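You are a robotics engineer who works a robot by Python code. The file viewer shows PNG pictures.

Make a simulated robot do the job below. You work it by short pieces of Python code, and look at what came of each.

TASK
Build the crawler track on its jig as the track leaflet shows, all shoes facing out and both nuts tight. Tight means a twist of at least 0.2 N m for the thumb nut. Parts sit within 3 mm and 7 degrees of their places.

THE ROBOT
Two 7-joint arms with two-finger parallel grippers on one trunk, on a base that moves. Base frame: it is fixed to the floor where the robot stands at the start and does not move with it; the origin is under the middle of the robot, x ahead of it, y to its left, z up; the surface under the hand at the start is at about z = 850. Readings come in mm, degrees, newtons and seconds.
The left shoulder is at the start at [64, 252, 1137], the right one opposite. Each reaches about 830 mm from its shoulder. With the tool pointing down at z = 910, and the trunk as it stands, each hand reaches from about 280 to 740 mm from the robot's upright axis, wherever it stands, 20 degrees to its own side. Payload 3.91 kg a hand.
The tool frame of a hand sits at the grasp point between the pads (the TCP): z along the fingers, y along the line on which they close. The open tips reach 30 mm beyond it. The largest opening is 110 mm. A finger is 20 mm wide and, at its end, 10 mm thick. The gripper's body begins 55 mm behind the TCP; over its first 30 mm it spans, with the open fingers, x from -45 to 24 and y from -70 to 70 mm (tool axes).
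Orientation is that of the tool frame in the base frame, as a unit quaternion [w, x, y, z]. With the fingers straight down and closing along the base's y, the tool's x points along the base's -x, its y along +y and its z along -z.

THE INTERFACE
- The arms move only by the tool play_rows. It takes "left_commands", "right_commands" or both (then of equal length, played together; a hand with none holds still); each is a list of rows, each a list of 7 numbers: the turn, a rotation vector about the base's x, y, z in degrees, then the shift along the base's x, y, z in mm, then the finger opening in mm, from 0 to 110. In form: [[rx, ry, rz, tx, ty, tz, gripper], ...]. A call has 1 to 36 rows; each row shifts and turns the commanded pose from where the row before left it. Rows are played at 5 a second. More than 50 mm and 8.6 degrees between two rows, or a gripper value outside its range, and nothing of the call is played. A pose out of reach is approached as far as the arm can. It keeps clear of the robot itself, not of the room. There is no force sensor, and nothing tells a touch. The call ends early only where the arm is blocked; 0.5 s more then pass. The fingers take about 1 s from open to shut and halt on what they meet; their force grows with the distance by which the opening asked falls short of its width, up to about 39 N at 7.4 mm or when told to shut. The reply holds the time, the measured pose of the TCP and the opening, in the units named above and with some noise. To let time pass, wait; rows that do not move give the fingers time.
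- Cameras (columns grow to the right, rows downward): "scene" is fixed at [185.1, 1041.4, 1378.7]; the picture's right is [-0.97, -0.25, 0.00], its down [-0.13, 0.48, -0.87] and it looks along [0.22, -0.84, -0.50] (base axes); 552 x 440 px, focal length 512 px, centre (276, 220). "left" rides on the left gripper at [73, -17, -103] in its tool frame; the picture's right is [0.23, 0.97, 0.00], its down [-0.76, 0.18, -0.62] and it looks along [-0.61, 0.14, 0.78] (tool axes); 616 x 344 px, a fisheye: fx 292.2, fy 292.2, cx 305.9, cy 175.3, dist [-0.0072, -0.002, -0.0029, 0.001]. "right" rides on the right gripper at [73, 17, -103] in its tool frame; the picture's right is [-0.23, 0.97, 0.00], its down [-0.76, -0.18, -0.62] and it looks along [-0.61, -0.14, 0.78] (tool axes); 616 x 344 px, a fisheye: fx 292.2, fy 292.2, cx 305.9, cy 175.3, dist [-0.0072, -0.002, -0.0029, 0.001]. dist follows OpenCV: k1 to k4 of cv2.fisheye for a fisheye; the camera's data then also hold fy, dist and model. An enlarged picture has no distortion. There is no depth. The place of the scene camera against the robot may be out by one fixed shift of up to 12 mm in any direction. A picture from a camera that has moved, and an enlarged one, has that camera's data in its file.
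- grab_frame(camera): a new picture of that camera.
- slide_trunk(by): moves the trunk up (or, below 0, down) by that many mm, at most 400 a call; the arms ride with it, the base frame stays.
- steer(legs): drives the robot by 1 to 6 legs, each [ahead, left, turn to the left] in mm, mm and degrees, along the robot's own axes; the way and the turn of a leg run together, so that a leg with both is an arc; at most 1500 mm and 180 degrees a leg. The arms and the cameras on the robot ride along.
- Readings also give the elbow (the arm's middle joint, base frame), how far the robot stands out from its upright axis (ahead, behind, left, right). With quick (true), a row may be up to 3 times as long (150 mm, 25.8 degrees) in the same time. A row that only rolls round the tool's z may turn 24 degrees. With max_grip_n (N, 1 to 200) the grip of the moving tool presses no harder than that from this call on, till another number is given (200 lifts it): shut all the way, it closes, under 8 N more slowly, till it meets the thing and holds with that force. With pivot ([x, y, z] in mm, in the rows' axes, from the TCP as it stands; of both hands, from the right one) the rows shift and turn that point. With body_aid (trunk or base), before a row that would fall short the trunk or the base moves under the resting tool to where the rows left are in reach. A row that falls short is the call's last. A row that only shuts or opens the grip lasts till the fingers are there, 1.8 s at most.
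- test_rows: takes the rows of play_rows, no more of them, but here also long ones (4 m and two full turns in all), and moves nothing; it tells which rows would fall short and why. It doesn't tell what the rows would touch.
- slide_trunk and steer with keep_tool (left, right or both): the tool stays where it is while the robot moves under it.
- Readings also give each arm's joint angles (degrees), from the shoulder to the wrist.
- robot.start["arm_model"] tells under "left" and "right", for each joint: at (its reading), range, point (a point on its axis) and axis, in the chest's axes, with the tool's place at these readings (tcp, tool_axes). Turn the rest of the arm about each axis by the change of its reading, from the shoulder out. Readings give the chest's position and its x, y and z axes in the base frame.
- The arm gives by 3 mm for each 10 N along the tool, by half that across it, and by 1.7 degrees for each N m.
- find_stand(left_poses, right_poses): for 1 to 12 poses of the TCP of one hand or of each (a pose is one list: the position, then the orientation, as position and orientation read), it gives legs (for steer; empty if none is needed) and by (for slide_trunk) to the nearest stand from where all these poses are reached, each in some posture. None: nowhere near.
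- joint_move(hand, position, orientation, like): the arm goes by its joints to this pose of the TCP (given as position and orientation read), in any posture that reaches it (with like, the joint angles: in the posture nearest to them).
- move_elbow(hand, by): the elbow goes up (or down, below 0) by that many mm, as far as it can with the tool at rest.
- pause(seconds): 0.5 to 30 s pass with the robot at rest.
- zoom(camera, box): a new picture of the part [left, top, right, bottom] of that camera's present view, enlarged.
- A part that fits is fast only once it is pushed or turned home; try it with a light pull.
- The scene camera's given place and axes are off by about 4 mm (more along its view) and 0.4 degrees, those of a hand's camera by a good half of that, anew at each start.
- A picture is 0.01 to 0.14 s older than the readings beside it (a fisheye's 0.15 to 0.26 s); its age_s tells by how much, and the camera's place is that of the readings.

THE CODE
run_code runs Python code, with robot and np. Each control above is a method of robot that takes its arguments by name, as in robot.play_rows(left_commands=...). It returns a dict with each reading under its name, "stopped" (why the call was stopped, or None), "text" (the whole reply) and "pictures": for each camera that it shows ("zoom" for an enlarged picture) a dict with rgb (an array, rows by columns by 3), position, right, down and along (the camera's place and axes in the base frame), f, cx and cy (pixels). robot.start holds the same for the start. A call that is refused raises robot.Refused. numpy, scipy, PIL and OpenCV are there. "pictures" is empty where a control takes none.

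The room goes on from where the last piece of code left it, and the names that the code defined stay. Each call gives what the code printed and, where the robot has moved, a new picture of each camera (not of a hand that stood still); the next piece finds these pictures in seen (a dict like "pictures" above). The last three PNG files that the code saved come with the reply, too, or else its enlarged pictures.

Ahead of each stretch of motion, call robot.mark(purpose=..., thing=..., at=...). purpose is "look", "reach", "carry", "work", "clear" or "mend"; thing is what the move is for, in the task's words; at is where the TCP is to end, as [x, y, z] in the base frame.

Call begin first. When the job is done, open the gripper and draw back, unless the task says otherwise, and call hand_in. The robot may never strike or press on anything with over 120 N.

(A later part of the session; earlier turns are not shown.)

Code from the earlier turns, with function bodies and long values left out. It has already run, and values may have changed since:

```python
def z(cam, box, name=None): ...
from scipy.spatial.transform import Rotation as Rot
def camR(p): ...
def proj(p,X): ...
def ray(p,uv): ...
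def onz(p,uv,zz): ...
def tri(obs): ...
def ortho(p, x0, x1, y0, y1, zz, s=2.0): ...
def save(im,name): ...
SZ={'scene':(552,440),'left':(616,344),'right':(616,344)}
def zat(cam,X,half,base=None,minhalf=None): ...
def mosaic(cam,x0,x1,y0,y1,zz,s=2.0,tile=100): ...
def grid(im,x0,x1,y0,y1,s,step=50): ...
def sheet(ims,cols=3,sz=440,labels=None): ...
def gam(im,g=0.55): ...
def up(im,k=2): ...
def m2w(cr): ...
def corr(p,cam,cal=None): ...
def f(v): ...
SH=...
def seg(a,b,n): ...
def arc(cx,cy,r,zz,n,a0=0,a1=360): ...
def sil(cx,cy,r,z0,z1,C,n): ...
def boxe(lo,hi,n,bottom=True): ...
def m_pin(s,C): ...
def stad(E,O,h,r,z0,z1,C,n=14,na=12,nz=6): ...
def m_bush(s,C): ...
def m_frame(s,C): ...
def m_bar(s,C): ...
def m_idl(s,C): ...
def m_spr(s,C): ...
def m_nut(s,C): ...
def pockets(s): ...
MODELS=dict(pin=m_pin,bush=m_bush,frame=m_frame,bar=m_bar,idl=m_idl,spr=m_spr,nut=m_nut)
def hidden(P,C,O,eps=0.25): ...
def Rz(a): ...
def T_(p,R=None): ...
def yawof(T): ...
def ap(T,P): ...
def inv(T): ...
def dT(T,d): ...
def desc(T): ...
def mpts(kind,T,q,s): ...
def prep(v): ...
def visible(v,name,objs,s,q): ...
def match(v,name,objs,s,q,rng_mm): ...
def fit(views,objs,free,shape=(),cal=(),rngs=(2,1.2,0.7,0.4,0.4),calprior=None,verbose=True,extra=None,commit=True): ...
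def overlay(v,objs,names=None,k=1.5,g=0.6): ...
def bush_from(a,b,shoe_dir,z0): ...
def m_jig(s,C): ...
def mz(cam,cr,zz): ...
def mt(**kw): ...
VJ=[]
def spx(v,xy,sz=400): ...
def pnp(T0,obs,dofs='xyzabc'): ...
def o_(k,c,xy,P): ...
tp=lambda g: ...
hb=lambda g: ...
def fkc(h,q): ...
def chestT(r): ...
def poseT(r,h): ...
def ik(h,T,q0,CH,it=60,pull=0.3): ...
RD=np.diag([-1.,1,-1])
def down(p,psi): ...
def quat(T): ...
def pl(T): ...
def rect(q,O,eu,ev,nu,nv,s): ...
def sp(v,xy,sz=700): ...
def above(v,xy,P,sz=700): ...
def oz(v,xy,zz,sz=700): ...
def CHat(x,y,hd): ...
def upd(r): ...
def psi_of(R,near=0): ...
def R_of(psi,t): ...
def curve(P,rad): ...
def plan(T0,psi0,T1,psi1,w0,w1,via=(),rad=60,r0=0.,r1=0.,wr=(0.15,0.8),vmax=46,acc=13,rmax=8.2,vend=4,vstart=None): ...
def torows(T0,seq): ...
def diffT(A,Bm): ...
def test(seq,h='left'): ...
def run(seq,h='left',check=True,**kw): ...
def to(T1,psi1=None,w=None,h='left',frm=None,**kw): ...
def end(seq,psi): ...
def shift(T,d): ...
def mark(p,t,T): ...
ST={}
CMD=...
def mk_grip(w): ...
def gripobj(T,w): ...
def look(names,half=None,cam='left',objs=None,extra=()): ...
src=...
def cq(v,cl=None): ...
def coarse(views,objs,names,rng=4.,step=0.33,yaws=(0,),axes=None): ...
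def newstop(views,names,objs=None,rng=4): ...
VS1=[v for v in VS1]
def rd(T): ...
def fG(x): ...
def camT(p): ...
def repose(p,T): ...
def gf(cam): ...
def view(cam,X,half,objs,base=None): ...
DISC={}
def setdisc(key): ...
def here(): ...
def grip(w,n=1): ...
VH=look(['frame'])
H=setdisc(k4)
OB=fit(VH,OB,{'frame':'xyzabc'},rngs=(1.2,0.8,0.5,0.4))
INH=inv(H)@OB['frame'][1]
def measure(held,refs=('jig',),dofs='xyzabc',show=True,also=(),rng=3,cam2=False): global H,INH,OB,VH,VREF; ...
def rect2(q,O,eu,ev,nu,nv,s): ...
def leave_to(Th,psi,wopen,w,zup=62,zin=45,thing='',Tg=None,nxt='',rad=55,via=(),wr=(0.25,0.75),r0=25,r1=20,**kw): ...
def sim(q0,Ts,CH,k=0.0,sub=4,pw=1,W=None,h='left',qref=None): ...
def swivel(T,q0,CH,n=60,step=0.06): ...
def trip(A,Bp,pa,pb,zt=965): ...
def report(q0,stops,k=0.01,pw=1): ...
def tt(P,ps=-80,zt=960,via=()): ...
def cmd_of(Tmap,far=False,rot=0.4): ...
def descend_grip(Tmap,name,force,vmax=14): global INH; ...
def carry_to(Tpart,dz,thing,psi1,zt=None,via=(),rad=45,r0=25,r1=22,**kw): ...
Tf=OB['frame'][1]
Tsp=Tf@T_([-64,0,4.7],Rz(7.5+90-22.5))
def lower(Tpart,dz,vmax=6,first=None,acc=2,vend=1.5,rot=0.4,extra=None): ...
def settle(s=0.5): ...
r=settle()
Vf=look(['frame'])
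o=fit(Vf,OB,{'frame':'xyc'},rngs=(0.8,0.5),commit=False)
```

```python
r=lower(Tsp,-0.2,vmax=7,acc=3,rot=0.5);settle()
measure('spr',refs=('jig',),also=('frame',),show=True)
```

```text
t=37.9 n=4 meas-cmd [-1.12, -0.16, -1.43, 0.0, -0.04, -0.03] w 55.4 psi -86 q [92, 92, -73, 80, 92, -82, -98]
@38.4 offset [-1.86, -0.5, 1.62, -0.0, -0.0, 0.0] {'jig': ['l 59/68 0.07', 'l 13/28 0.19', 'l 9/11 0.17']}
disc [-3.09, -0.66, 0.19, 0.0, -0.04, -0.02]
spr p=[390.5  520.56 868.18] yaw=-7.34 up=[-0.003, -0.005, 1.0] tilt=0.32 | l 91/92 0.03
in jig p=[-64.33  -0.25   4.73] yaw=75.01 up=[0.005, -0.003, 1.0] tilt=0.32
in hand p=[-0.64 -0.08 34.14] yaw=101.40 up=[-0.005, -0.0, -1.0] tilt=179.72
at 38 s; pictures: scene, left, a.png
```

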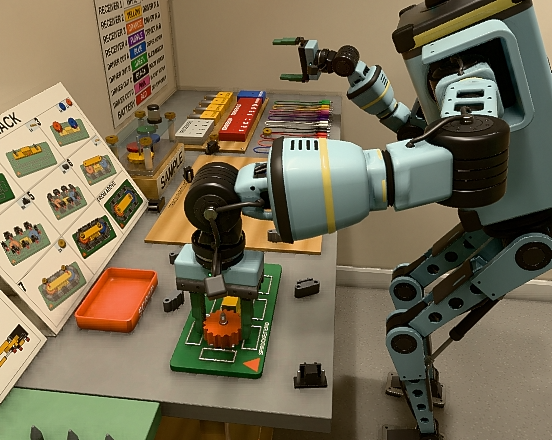

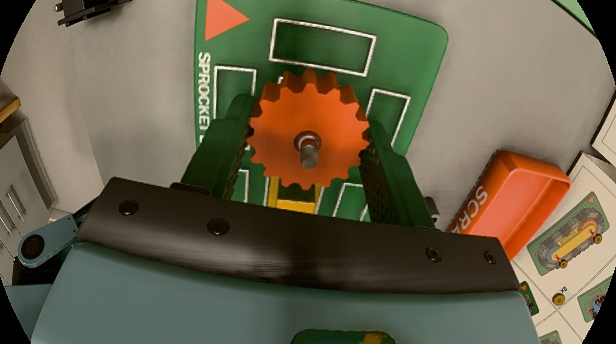

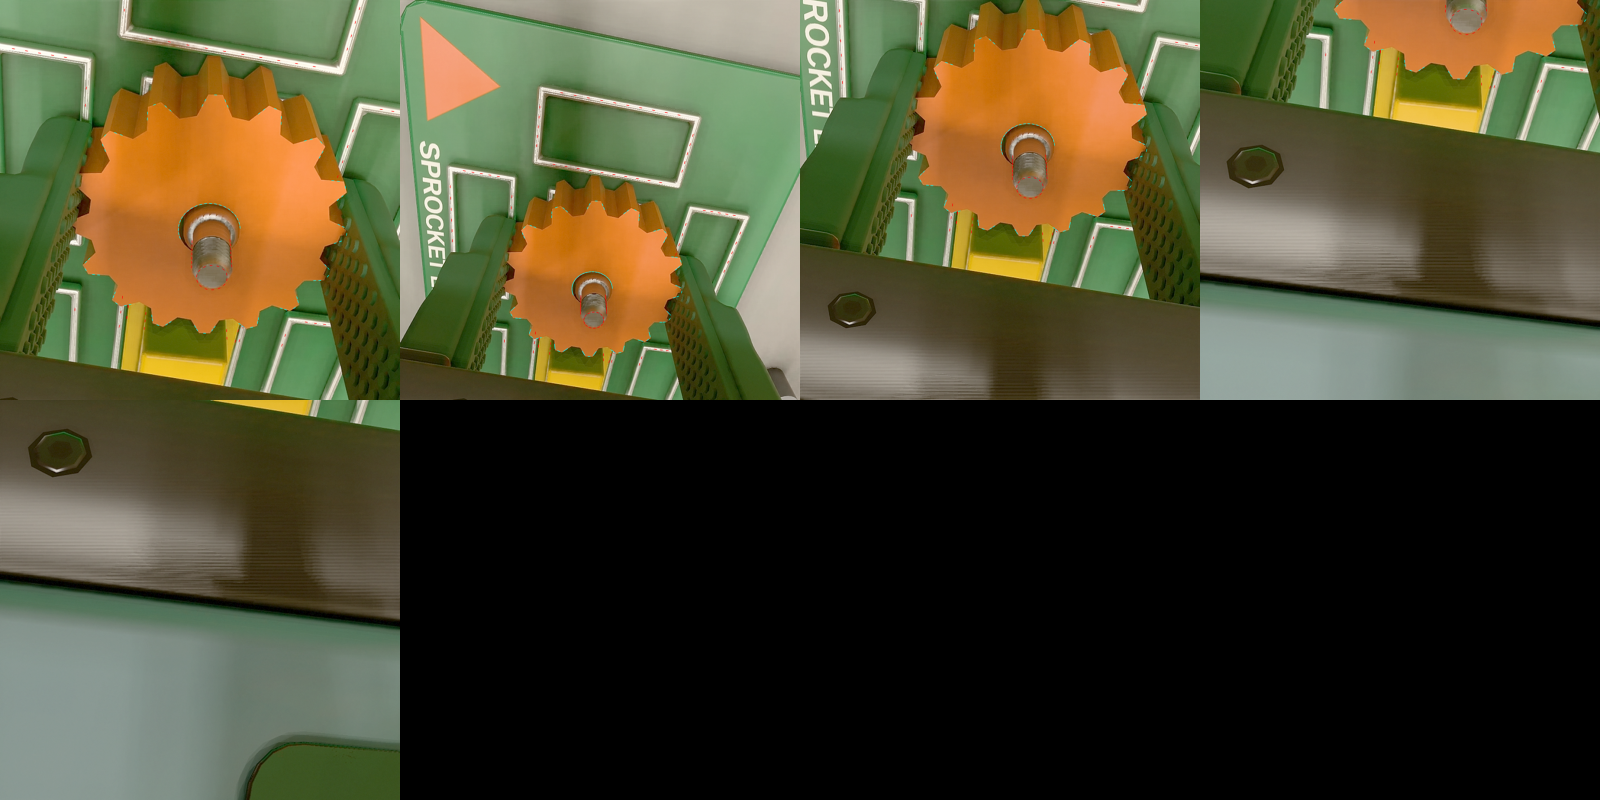

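```python
DISC['avg']=np.array([-2.8,-0.7,0.1,0,0,0])
Ti=OB['idl'][1];psi=-82.4
Tm=down(ap(Ti,[0,0,6+30]),psi);Tg=cmd_of(Tm,far=True);Th=shift(Tg,[0,0,27])
r=leave_to(Th,psi,70,72,thing='sprocket',nxt='idler',Tg=Tg,zup=55,zin=25)
measure(None,refs=('idl','P5','B6','bar'),show=False)
r=descend_grip(Tm,'idl',30)
measure('idl',refs=('P5','bar','B6'),dofs='xyzab')
```

```text
t=39.0 n=1 meas-cmd [-1.32, -0.06, -1.43, 0.0, -0.04, -0.03] w 69.5 psi -86 q [92, 92, -73, 80, 92, -82, -98]
t=42.9 n=17 meas-cmd [-0.36, -0.0, -0.85, -0.02, 0.32, -0.06] w 72.0 psi -82 q [102, 33, -75, 110, 80, -100, -9]
@42.9 offset [-1.51, -0.76, 0.92, 0.0, -0.0, 0.0] {'idl': ['l 137/141 0.09'], 'P5': ['l 153/194 0.12']}
disc [-1.87, -0.76, 0.07, -0.02, 0.32, -0.05]
t=44.6 n=5 meas-cmd [-1.23, -0.06, -1.08, 0.1, -0.27, -0.08] w 56.8 psi -82 q [99, 34, -77, 110, 77, -98, -9]
@44.6 offset [-1.27, 0.19, 0.52, -0.0, -0.0, 0.0] {'P5': ['l 143/189 0.16']}
disc [-2.5, 0.13, -0.56, 0.1, -0.27, -0.08]
idl p=[477.11 -29.2  858.87] yaw=-0.05 up=[0.006, -0.009, 1.0] tilt=0.61 | l 116/123 0.08
in jig p=[492.07  12.5   -4.58] yaw=82.31 up=[0.01, 0.005, 1.0] tilt=0.61
in hand p=[-0.73 -0.26 35.55] yaw=97.60 up=[-0.009, 0.012, -1.0] tilt=179.15
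at 45 s; pictures: scene, left, a.png
```

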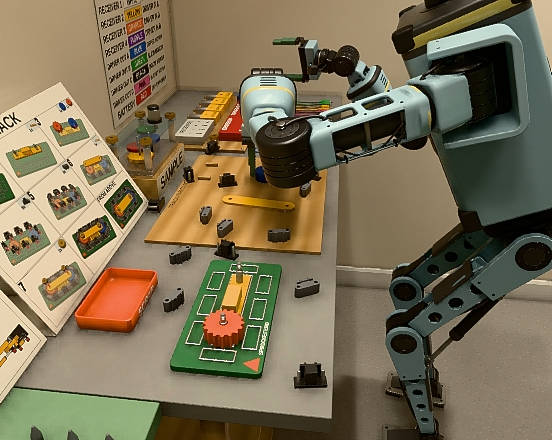

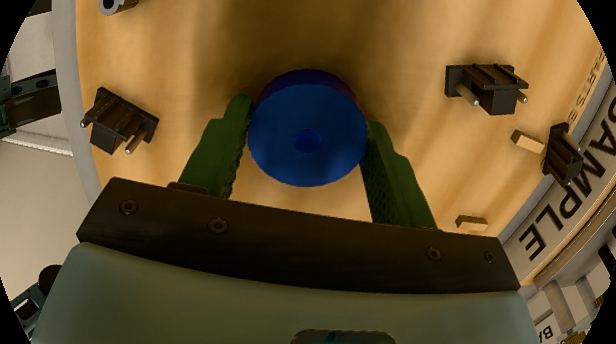

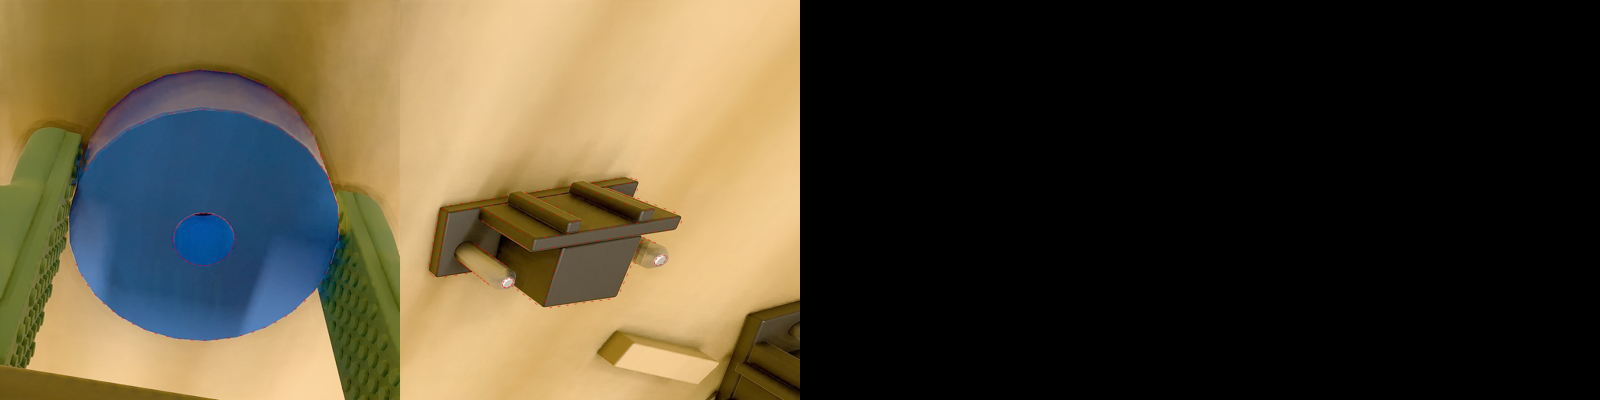

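```python
INH=T_([-0.6,0,35.5],(inv(Tm)@T_([0,0,0]))[:3,:3])
Tid=OB['frame'][1]@T_([64,0,4.7]);Tid[:3,:3]=np.eye(3)
r=carry_to(Tid,42,'idler',-82);settle()
measure('idl',refs=('jig',),also=('frame',),dofs='xyz')
Vf=look(['frame'])
for v in Vf: v['stop']=VREF[0]['stop']
o=fit(Vf,OB,{'frame':'xyc'},rngs=(0.8,0.5),commit=False);print(desc(inv(OB['jig'][1])@o['frame'][1]))
```

```text
t=48.1 n=15 meas-cmd [-1.42, -1.13, -1.53, 0.18, -0.31, -0.06] w 56.7 psi -82 q [94, 92, -68, 104, 90, -89, -70]
@48.6 offset [-1.96, 0.94, 1.35, 0.0, 0.0, -0.01] {'jig': ['l 101/101 0.06', 'l 44/51 0.12']}
disc [-2.97, 0.21, 0.02, 0.18, -0.31, -0.07]
idl p=[408.12 394.49 909.99] yaw=-0.07 up=[-0.005, -0.003, 1.0] tilt=0.36 | l 118/123 0.09
in jig p=[62.97  0.46 46.54] yaw=82.29 up=[0.002, -0.006, 1.0] tilt=0.36
in hand p=[-0.86 -0.13 35.55] yaw=97.60 up=[0.0, 0.0, -1.0] tilt=180.00
frame p=[399.43 457.32 863.49] yaw=-82.20 up=[-0.0, -0.001, 1.0] tilt=0.06 | l 68/89 0.06; l 36/46 0.06
p=[-0.46  0.19  0.04] yaw=0.16 up=[0.001, -0.001, 1.0] tilt=0.06
at 49 s; pictures: scene, left, a.png
```

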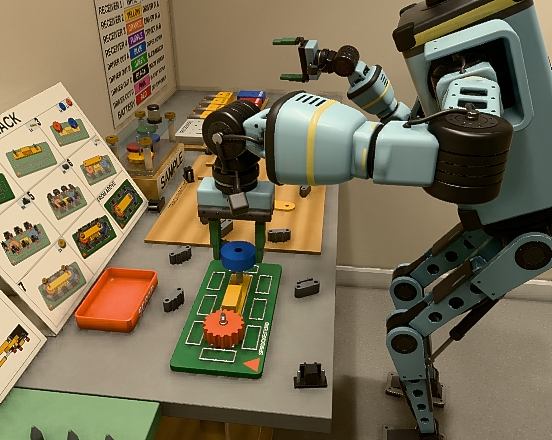

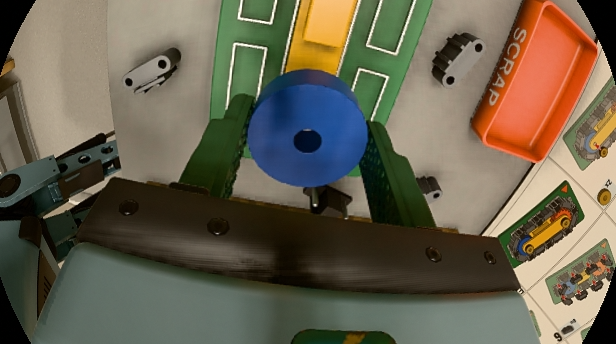

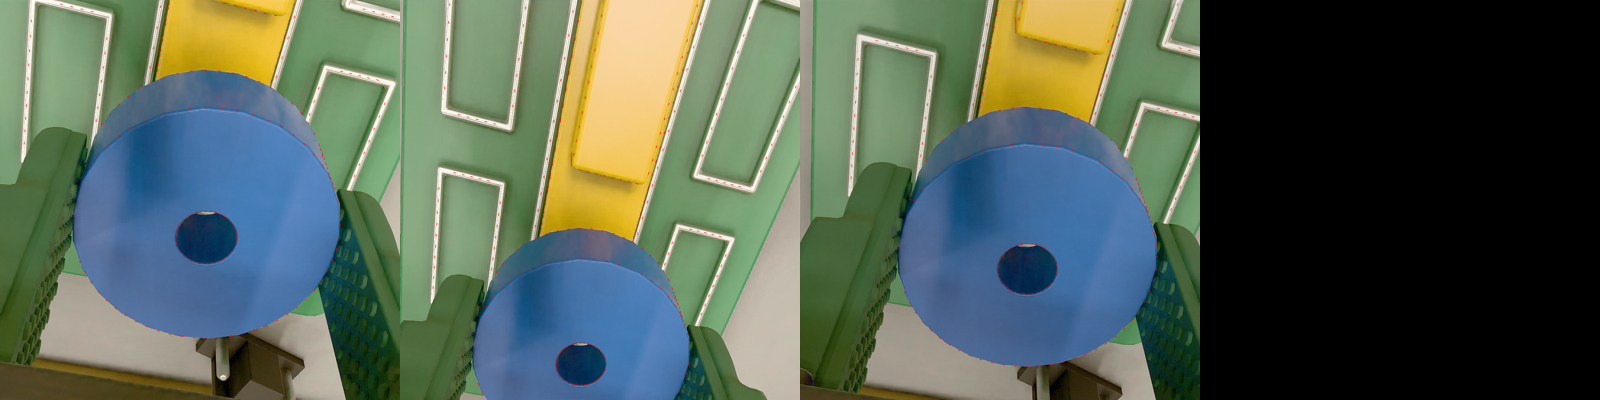

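```python
OB['frame']=o['frame'];Tid=OB['frame'][1]@T_([64.1,0,4.7]);Tid[:3,:3]=np.eye(3)
r=lower(Tid,-0.2,vmax=6,acc=3,rot=0.4)
measure('idl',refs=('jig',),also=('frame',),dofs='xyz')
```

```text
t=50.5 n=8 meas-cmd [-2.1, 0.74, -0.96, -0.01, -0.05, -0.09] w 56.7 psi -82 q [90, 91, -71, 103, 89, -82, -70]
@50.5 offset [-1.44, -0.03, 1.84, 0.0, 0.0, -0.01] {'jig': ['l 93/107 0.09', 'l 41/48 0.13']}
disc [-3.54, 0.71, 0.88, -0.01, -0.05, -0.1]
idl p=[407.46 394.26 868.73] yaw=-0.07 up=[0.001, 0.001, 1.0] tilt=0.11 | l 96/105 0.07
in jig p=[63.11 -0.23  5.27] yaw=82.29 up=[-0.001, 0.002, 1.0] tilt=0.11
in hand p=[-0.85 -0.17 35.61] yaw=97.60 up=[0.0, 0.0, -1.0] tilt=180.00
at 51 s; pictures: scene, left, a.png
```

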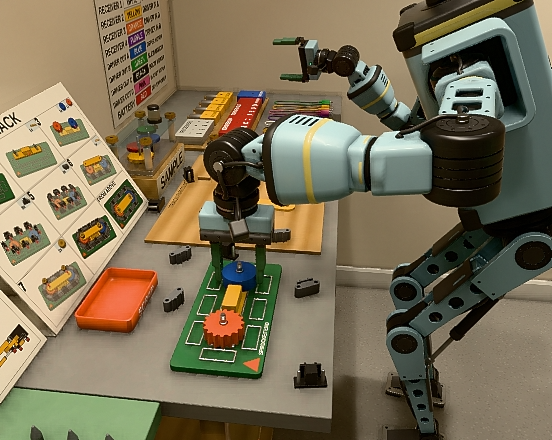

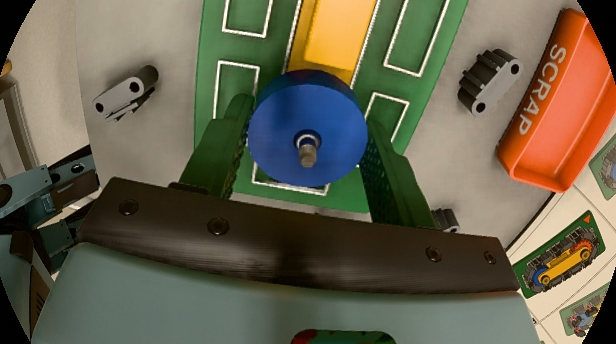

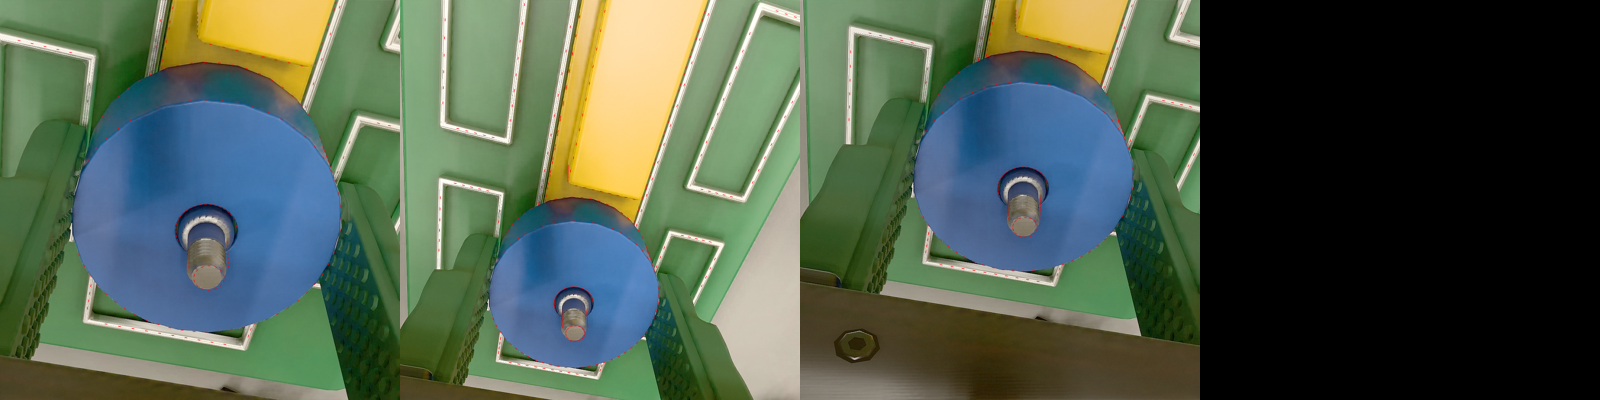

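```python
OB['idl']=('idl',T_(ap(OB['jig'][1],[63.4,0,4.7])))
J=OB['jig'][1]
A_=38.65
POCK={'F-':(-64,A_,0),'F0':(0,A_,0),'F+':(64,A_,0),'N-':(-64,-A_,180),'N0':(0,-A_,180),'N+':(64,-A_,180),'E+':(64+A_-0.05,0,-90),'E-':(-64-A_+0.05,0,90)}
def pocketT(n): u,v_,y=POCK[n];return OB['jig'][1]@T_([u,v_,0],Rz(y))
def graspT(name,rel,v0,tip,tilt=0.,u0=0.):
    """tool pose in the map: rel = tool turn about the part's up axis, pad centre at (u0,v0), tips at height tip; tilt about the closing axis"""
    T=OB[name][1];R=Rz(rel)@RD@Rot.from_euler('y',tilt,degrees=True).as_matrix()
    return T@T_(np.array([u0,v0,tip])-30*R[:,2],R)
def near(name,n=4,d=170):
    p=OB[name][1][:3,3];ks=sorted((k for k in OB if k not in (name,'jig') and np.linalg.norm(OB[k][1][:3,3]-p)<d),key=lambda k:np.linalg.norm(OB[k][1][:3,3]-p));return ks[:n]
def fetch(name,G,psi,wopen,w,prev,nxt,hover=26,**kw):
    Tm=G();Tg=cmd_of(Tm,far=True);Th=shift(Tg,-Tg[:3,2]*hover)
    psi=psi_of(Tm[:3,:3],psi)[0];kw.setdefault('zup',52);kw.setdefault('zin',25)
    leave_to(Th,psi,wopen,w,thing=prev,nxt=nxt,Tg=Tg,**kw)
    DISC['d']=DISC['avg'].copy()
def aim(name,refs=(),dofs='xyc',show=True):
    global OB,VH
    measure(None,refs=(name,*refs),show=False)
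    VH=[v for v in VREF if v['objs']==[name]];old=OB[name][1]
    OB=fit(VH,OB,{name:dofs},rngs=(1,0.6,0.4));print('moved by',diffT(OB[name][1],old).round(2))
    if show: save(sheet([overlay(v,OB) for v in VREF[:4]],4,400),'a')
G=lambda:graspT('P2',90,1.5,8)
fetch('P2',G,-102,68,50,'idler','pin link',zup=45)
aim('P2',('B3','B2'))
```

```text
t=51.1 n=1 meas-cmd [-1.2, 0.54, -2.36, 0.07, -0.12, -0.09] w 67.6 psi -82 q [90, 91, -71, 103, 89, -82, -70]
t=53.0 n=7 meas-cmd [-1.9, -0.39, -2.37, 0.0, 0.0, 0.12] w 50.0 psi -102 q [97, 78, -73, 105, 85, -89, -75]
@53.0 offset [-2.1, 0.15, 0.97, -0.0, 0.01, 0.01] {'P2': ['l 187/211 0.07'], 'B3': ['l 47/60 0.08'], 'B2': ['l 155/168 0.06']}
disc [-3.99, -0.25, -1.4, -0.0, 0.01, 0.13]
P2 p=[464.6  303.78 851.27] yaw=168.09 up=[0.0, 0.0, 1.0] tilt=0.00 | l 188/211 0.06
moved by [-0.    0.02  0.    0.    0.   -0.02]
at 53 s; pictures: scene, left, a.png
```

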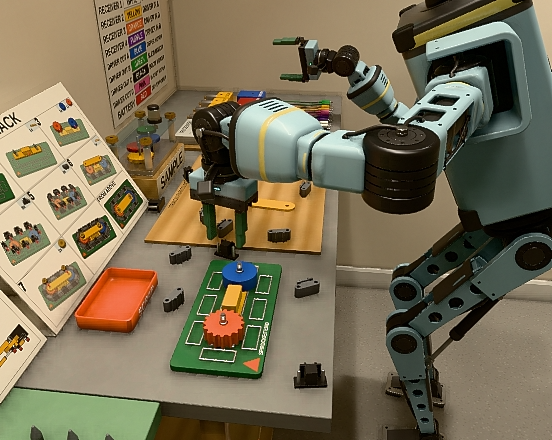

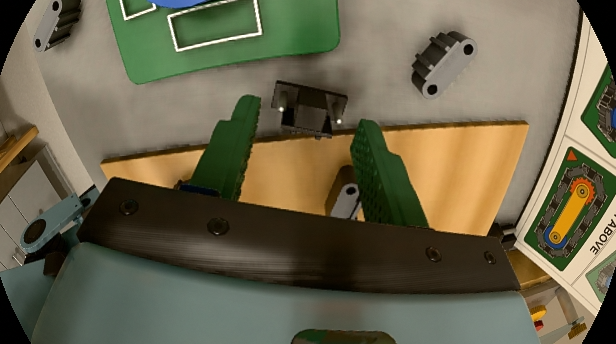

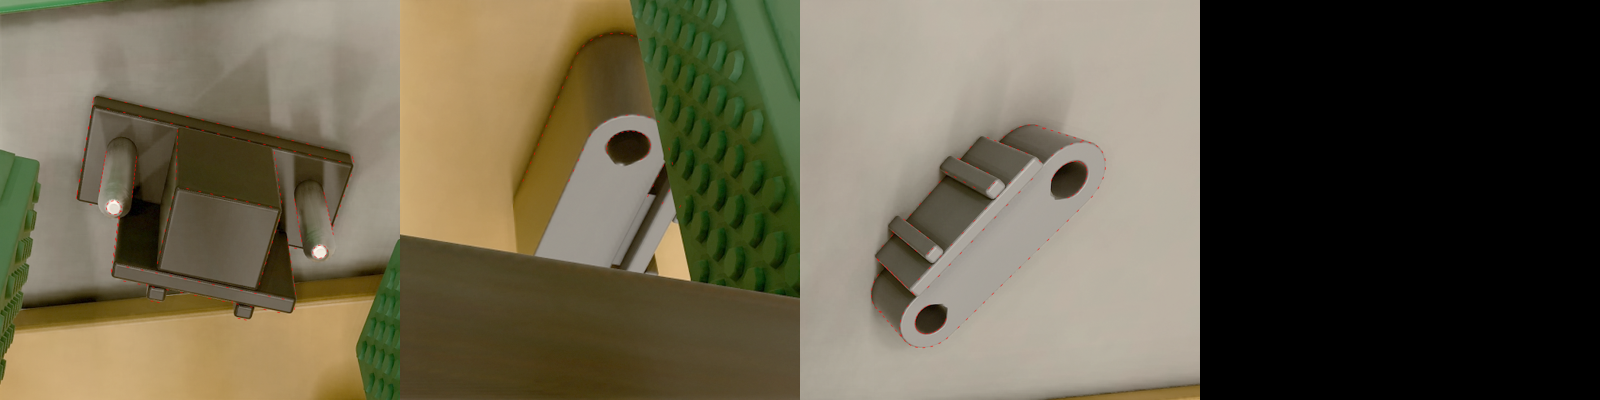

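```python
DISC['d']=0.6*DISC['d']+0.4*DISC['avg']
r=descend_grip(G(),'P2',16)
measure('P2',refs=('jig','B2'))
```

```text
t=55.2 n=5 meas-cmd [-2.11, 0.56, -2.67, -0.02, -0.16, 0.17] w 36.0 psi -102 q [94, 77, -74, 105, 84, -86, -75]
@55.2 offset [-1.93, -0.38, 1.63, 0.0, 0.0, 0.03] {'jig': ['l 34/64 0.24'], 'B2': ['l 155/168 0.06']}
disc [-4.04, 0.18, -1.05, -0.01, -0.16, 0.2]
P2 p=[463.95 303.48 850.54] yaw=168.32 up=[-0.002, -0.005, 1.0] tilt=0.30 | l 150/159 0.06
in jig p=[160.59  43.69 -12.92] yaw=-109.32 up=[0.005, -0.002, 1.0] tilt=0.30
in hand p=[ 0.57 -0.04 38.49] yaw=-90.07 up=[-0.005, 0.002, -1.0] tilt=179.69
at 55 s; pictures: scene, left, a.png
```

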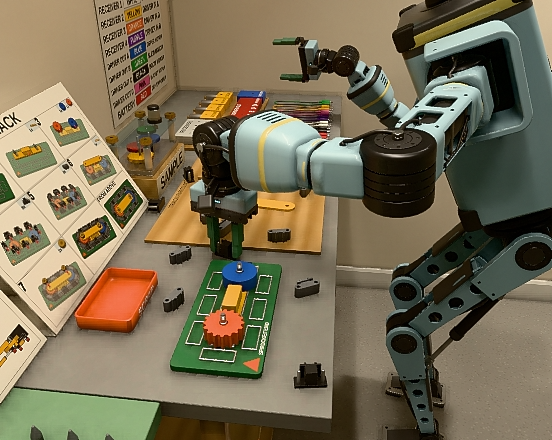

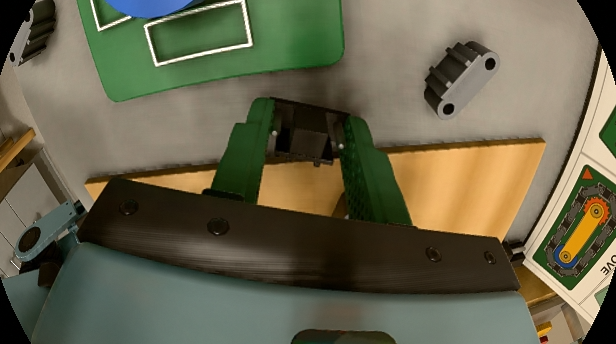

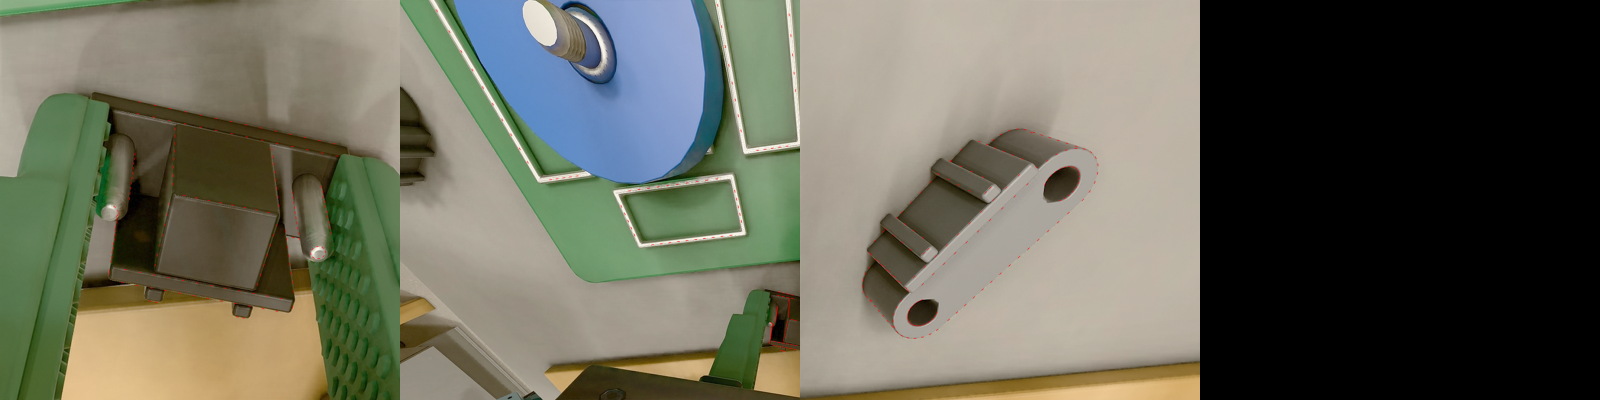

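```python
def scene_view(name,half=34):
    v=view('scene',ap(OB[name][1],[0,3,12]),half,[name]);v['occ']={'g':gripobj(H,ST['w'])};v['wt']=0.6;return v
def measure2(held,target,refs=('jig',),dofs='xyzabc',scene=True,also=()):
    global OB,INH,VS
    measure(held,refs=refs,dofs=dofs,show=False)
    print('HAND  rel target',desc(inv(target)@OB[held][1]))
    VS=[scene_view(held)] if scene else []
    if scene:
        OB=fit(VH+VS,OB,{held:dofs},rngs=(0.7,0.5,0.35));INH=inv(H)@OB[held][1]
        print('BOTH  rel target',desc(inv(target)@OB[held][1]),'| in hand',INH[:3,3])
    save(sheet([overlay(v,OB,[*refs,held,*also]) for v in (VH+VS+VREF)[:4]],4,400),'a')
DISC['avg']=np.array([-3.2,-0.2,-0.2,0,0,0])
Tt=pocketT('E+')
r=carry_to(Tt@T_([0,0.8,0]),6.5,'pin link',-82,zt=938,rad=[25,22],r0=12,r1=20,acc=8);settle()
measure2('P2',Tt)
```

```text
t=57.3 n=8 meas-cmd [-1.45, 0.33, -1.05, -0.21, -0.03, -0.03] w 36.0 psi -82 q [92, 89, -72, 109, 88, -84, -63]
@57.8 offset [-1.97, -0.76, 0.98, 0.0, 0.0, 0.0] {'jig': ['l 20/51 0.38']}
disc [-3.43, -0.33, -0.27, -0.21, -0.03, -0.03]
P2 p=[412.75 354.48 870.01] yaw=-172.42 up=[0.002, -0.007, 1.0] tilt=0.42 | l 126/131 0.05
in jig p=[103.24  -0.28   6.56] yaw=-90.06 up=[0.007, 0.001, 1.0] tilt=0.42
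in hand p=[ 0.97 -0.08 38.36] yaw=-90.04 up=[-0.016, 0.003, -1.0] tilt=179.07
HAND  rel target p=[0.28 0.64 6.56] yaw=-0.06 up=[-0.001, 0.007, 1.0] tilt=0.42
P2 p=[412.67 354.56 869.99] yaw=-172.41 up=[0.005, -0.011, 1.0] tilt=0.71 | l 125/129 0.05; s 65/98 0.18
BOTH  rel target p=[0.34 0.55 6.54] yaw=-0.06 up=[-0.003, 0.012, 1.0] tilt=0.71 | in hand [ 1.06 -0.15 38.38]
at 58 s; pictures: scene, left, a.png
```

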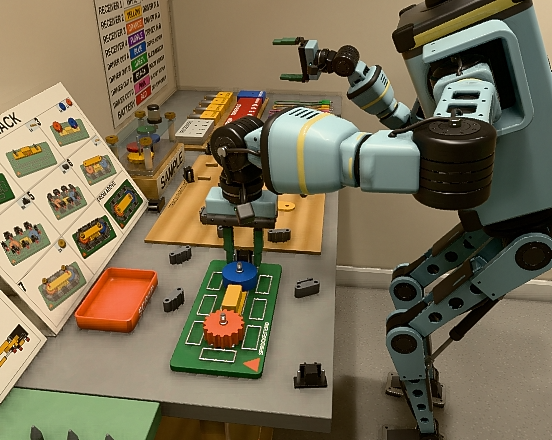

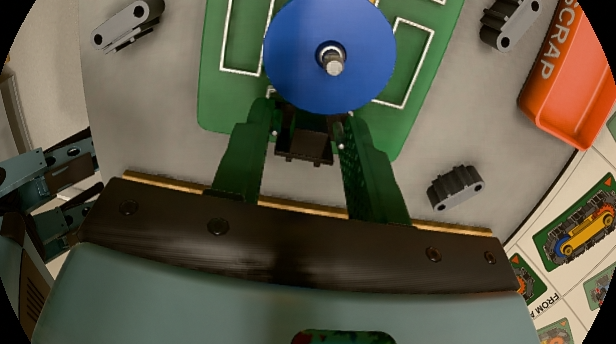

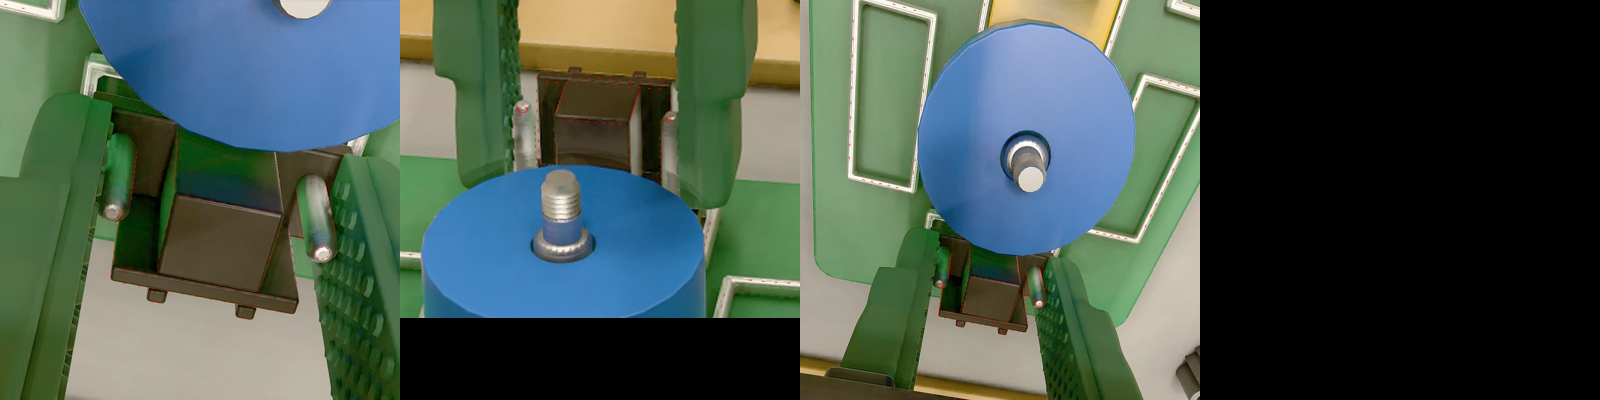

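```python
save(overlay(VREF[0],OB,['jig','idl','frame'],k=2.2),'a')
v=view('left',ap(J,[64,-38,3]),22,['jig']);v['stop']=VREF[0]['stop'];save(overlay(v,OB,k=2),'b')
```

```text
Traceback (most recent call last):
  File "code62", line 3, in <module>
    v=view('left',ap(J,[64,-38,3]),22,['jig']);v['stop']=VREF[0]['stop'];save(overlay(v,OB,k=2),'b')
                                                                              ~~~~~~~^^^^^^^^^^
KeyError: 'tool'
at 58 s; pictures: a.png
```

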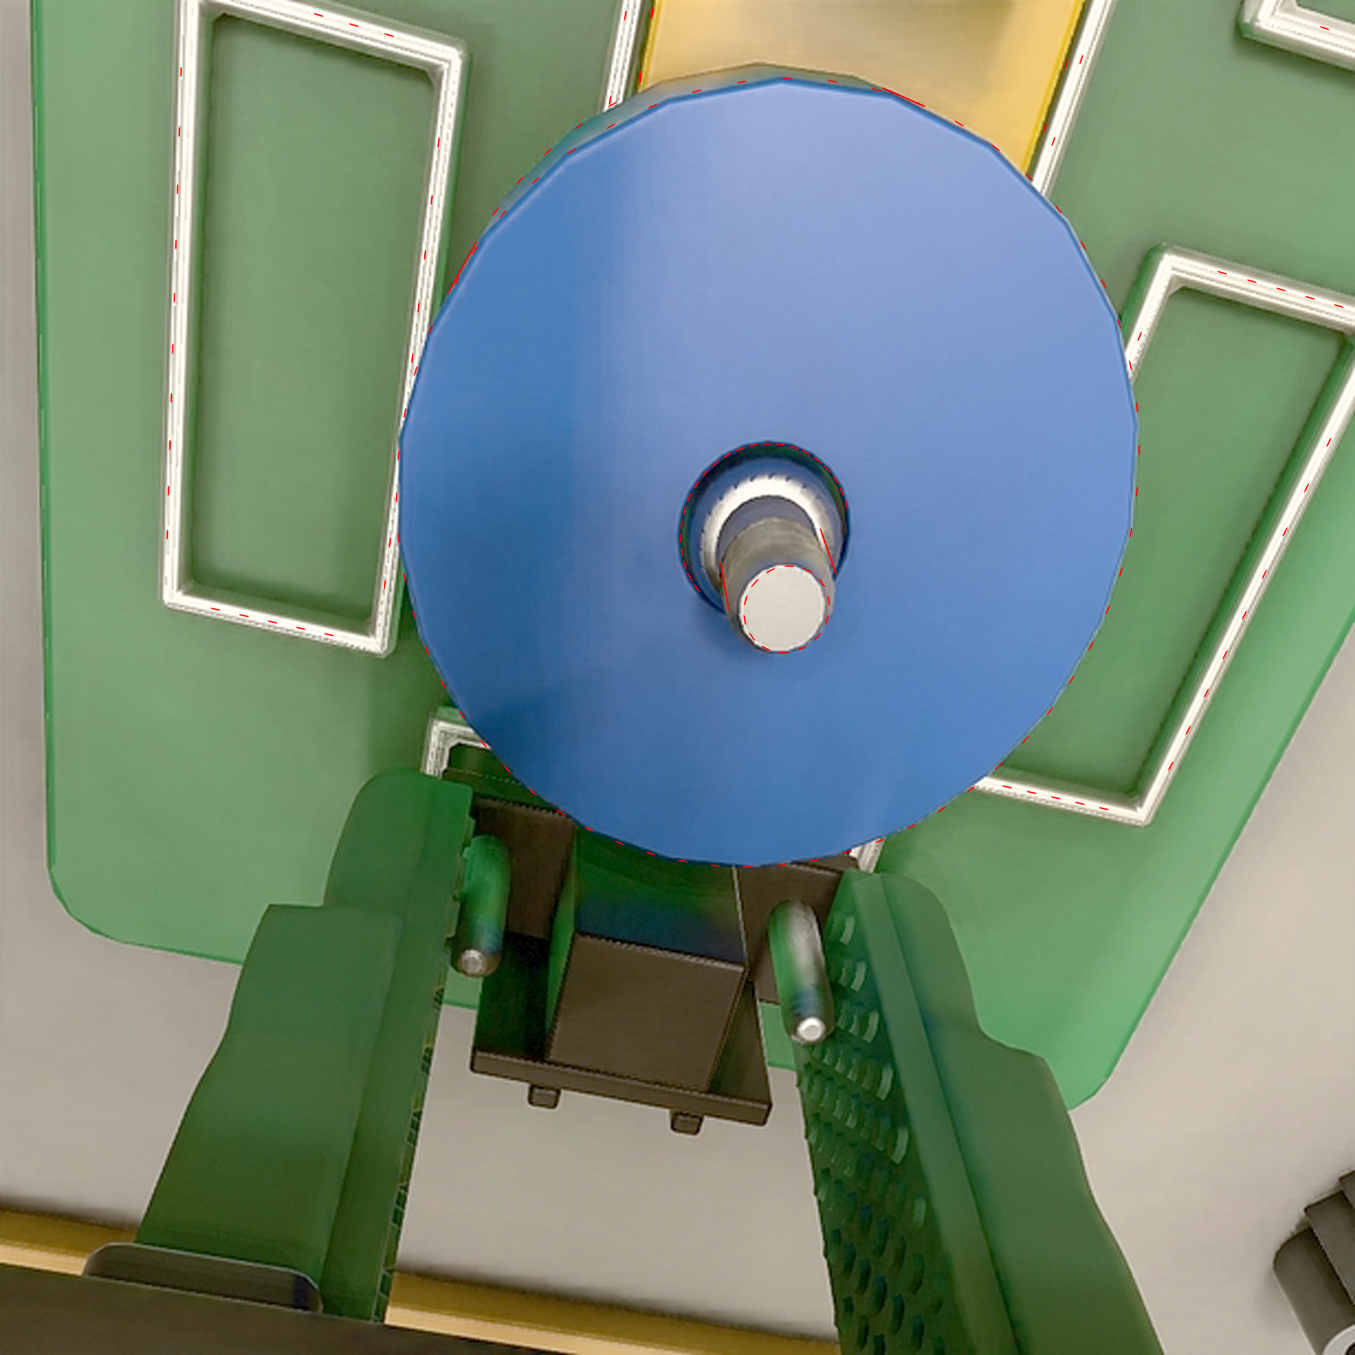

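```python
src=src.replace("rng=max(3.,rng_mm*np.median(sc));d=np.arange(-np.ceil(rng)-1,np.ceil(rng)+1.01,0.5)","rng=max(3.,rng_mm*np.median(sc));ext=np.ceil(rng+(3.2*np.median(sc) if objs[name][0]=='jig' else 0));d=np.arange(-ext-1,ext+1.01,0.5)")
src=src.replace("g=gaussian_filter(g,(0,max(1,1.0*np.median(sc))));g=g-g.min(1,keepdims=True);g=g/4","g=np.minimum(g,np.percentile(g,75,axis=1,keepdims=True)+0.6*(g.max(1,keepdims=True)-np.percentile(g,75,axis=1,keepdims=True)));g=gaussian_filter(g,(0,max(1,1.7*np.median(sc))),mode='nearest');g=g-g.min(1,keepdims=True);g=g/4")
src=src.replace("if k==name or k2=='jig' or","if k==name or k2 in('jig','plate') or")
keep=dict(SH);km=dict(MODELS);exec(src);SH.update(keep);MODELS.update(km)
def m_plate(s,C):
    U,V=s['j_U'],s['j_V'];E=[]
    for g in (-1,1):
        E.append(seg([-U+9,g*V,-0.4],[U-9,g*V,-0.4],60));E.append(seg([g*U,-V+9,-0.4],[g*U,V-9,-0.4],28))
    return E,[]
MODELS['plate']=m_plate
q=cq(VREF[0]);print(ap(inv(J),onz(q,np.array([(40,400),(150,950),(1200,850)])/2.2,J[2,3])))
def look(names,half=None,cam='left',objs=None,extra=()):
    objs=objs or OB;b=gf(cam);out=[]
    def tag(v): v['occ']={'g':gripobj(ST['left'],ST['w'])};v['tool']=ST['left'].copy();v['t']=ST['r']['t'];out.append(v)
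    for k in names:
        kind,T=objs[k]
        if kind=='jig':
            for box in ([150,0,330,180],[290,0,470,180],[210,0,410,60],[60,20,230,190],[380,20,550,200]):
                p=repose(robot.zoom(camera=cam,box=box)['pictures']['zoom'],ST['left']);v=dict(pic=p,cam=cam,objs=['jig','plate']);tag(v)
                if visible(v,'jig',objs,SH,cq(v))[2].sum()<8: out.pop()
            continue
        spots={'frame':[([u,0,18],42) for u in (-58,0,58)],'bar':[([u,0,3],38) for u in (-55,55)],'idl':[([0,0,12],42)],'spr':[([0,0,12],42)],'nut':[([0,0,7],20)]}.get(kind,[([0,3,12],31)])
        for c,hf in spots:
            X=ap(T,c);uv=proj(corr(b,cam),X)[0]
            if not(-10<uv[0]<SZ[cam][0]+10 and -15<uv[1]<215): continue
            try: v=view(cam,X,half or hf,[k,*extra],b)
            except robot.Refused as e: v=None
            if v: tag(v)
    return out
```

```text
[[ 73.53 -63.03   0.  ]
 [129.47 -52.04   0.  ]
 [ 90.95  59.78   0.  ]]
at 58 s; pictures: none, as the robot has not moved
```

```python
SH.update(j_U=130,j_V=62.5)
VJall=[v for v in VJ+VS1 if v['objs'][0]=='jig']
O0={'jig':OB['jig'],'plate':('plate',OB['jig'][1].copy())}
for v in VJall: v['objs']=['jig','plate']
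o=fit(VJall,O0,{'jig':'xyzc','plate':'xyzc'},shape=['j_U','j_V','j_v','j_e','j_pu','j_pv','j_fu','j_fv'],rngs=(2,1,0.7,0.5),commit=False)
save(sheet([overlay(v,o) for v in VJall[:8]],4,400),'b')
```

```text
jig p=[399.4 456.9 863.6] yaw=-82.35 up=[0.0, 0.0, 1.0] tilt=0.00 | s 174/175 0.05; s 248/252 0.05; s 225/238 0.05; s 160/173 0.09; l 131/132 0.03; l 192/193 0.04; l 191/191 0.03; l 135/135 0.06; r 223/225 0.04; r 229/232 0.05; r 230/232 0.04; l 140/140 0.02; l 205/205 0.02; l 194/197 0.03; l 149/153 0.04
plate p=[399.4  456.8  863.13] yaw=-82.32 up=[0.0, 0.0, 1.0] tilt=0.00 | s 96/96 0.05; s 88/88 0.05; s 107/107 0.04; s 81/81 0.09; l 73/73 0.05; l 46/46 0.01; l 35/35 0.06; l 57/64 0.12; r 90/90 0.04; r 108/108 0.07; r 119/119 0.07; l 80/80 0.03; l 78/78 0.02; l 49/49 0.03; l 64/65 0.05
{'j_U': 129.89, 'j_V': 63.86, 'j_v': 40.69, 'j_e': 104.7, 'j_pu': 22.68, 'j_pv': 9.17, 'j_fu': 84.76, 'j_fv': 16.67}
at 58 s; pictures: b.png
```

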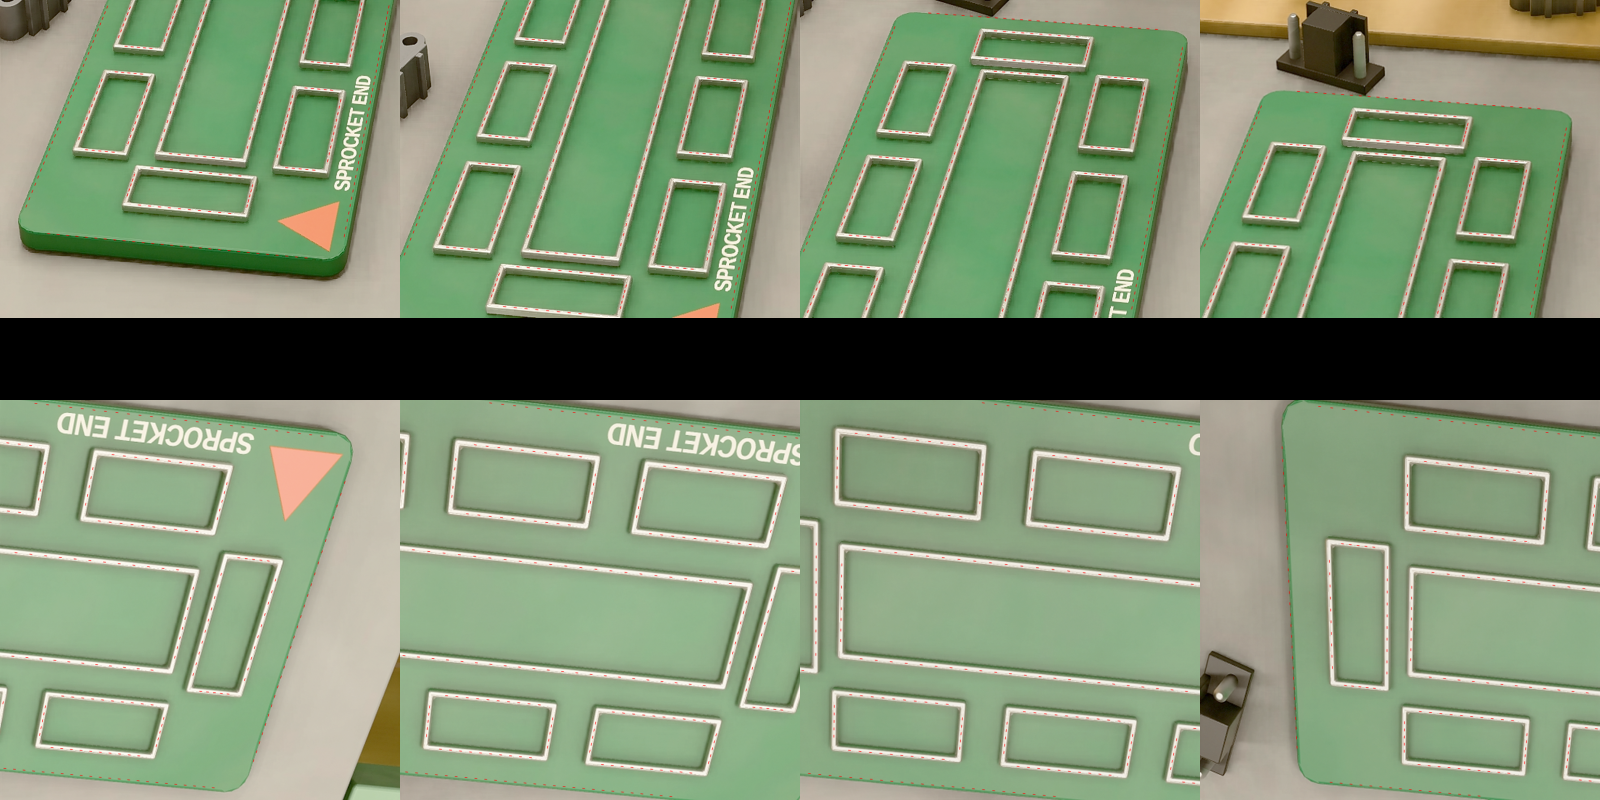

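```python
OB['jig']=('jig',shift(OB['jig'][1],[0.05,0.03,0.0]));SH['j_h']=3.15;J=OB['jig'][1]
Tt=pocketT('E+')
measure2('P2',Tt)
save(sheet([overlay(v,OB,['jig','P2']) for v in VREF],3,520),'b')
```

```text
@57.8 offset [-2.13, -0.47, 1.46, 0.0, -0.0, 0.01] {'jig': ['l 22/23 0.04', 'l 29/29 0.04', 'l 46/49 0.06', 'l 11/11 0.05', 'l 32/32 0.04']}
disc [-3.59, -0.04, 0.21, -0.21, -0.03, -0.03]
P2 p=[412.47 354.84 870.4 ] yaw=-172.52 up=[0.005, -0.011, 1.0] tilt=0.70 | l 128/129 0.04
in jig p=[102.86  -0.55   6.95] yaw=-90.16 up=[0.012, 0.004, 1.0] tilt=0.70
in hand p=[ 1.06 -0.19 38.45] yaw=-89.93 up=[-0.02, 0.006, -1.0] tilt=178.79
HAND  rel target p=[0.55 0.26 6.95] yaw=-0.16 up=[-0.004, 0.012, 1.0] tilt=0.70
P2 p=[412.07 355.51 871.34] yaw=-173.01 up=[0.012, -0.015, 1.0] tilt=1.10 | l 121/123 0.06; s 78/95 0.08
BOTH  rel target p=[ 0.87 -0.44  7.89] yaw=-0.65 up=[-0.01, 0.016, 1.0] tilt=1.10 | in hand [ 1.77 -0.5  37.51]
at 58 s; pictures: a.png, b.png
```

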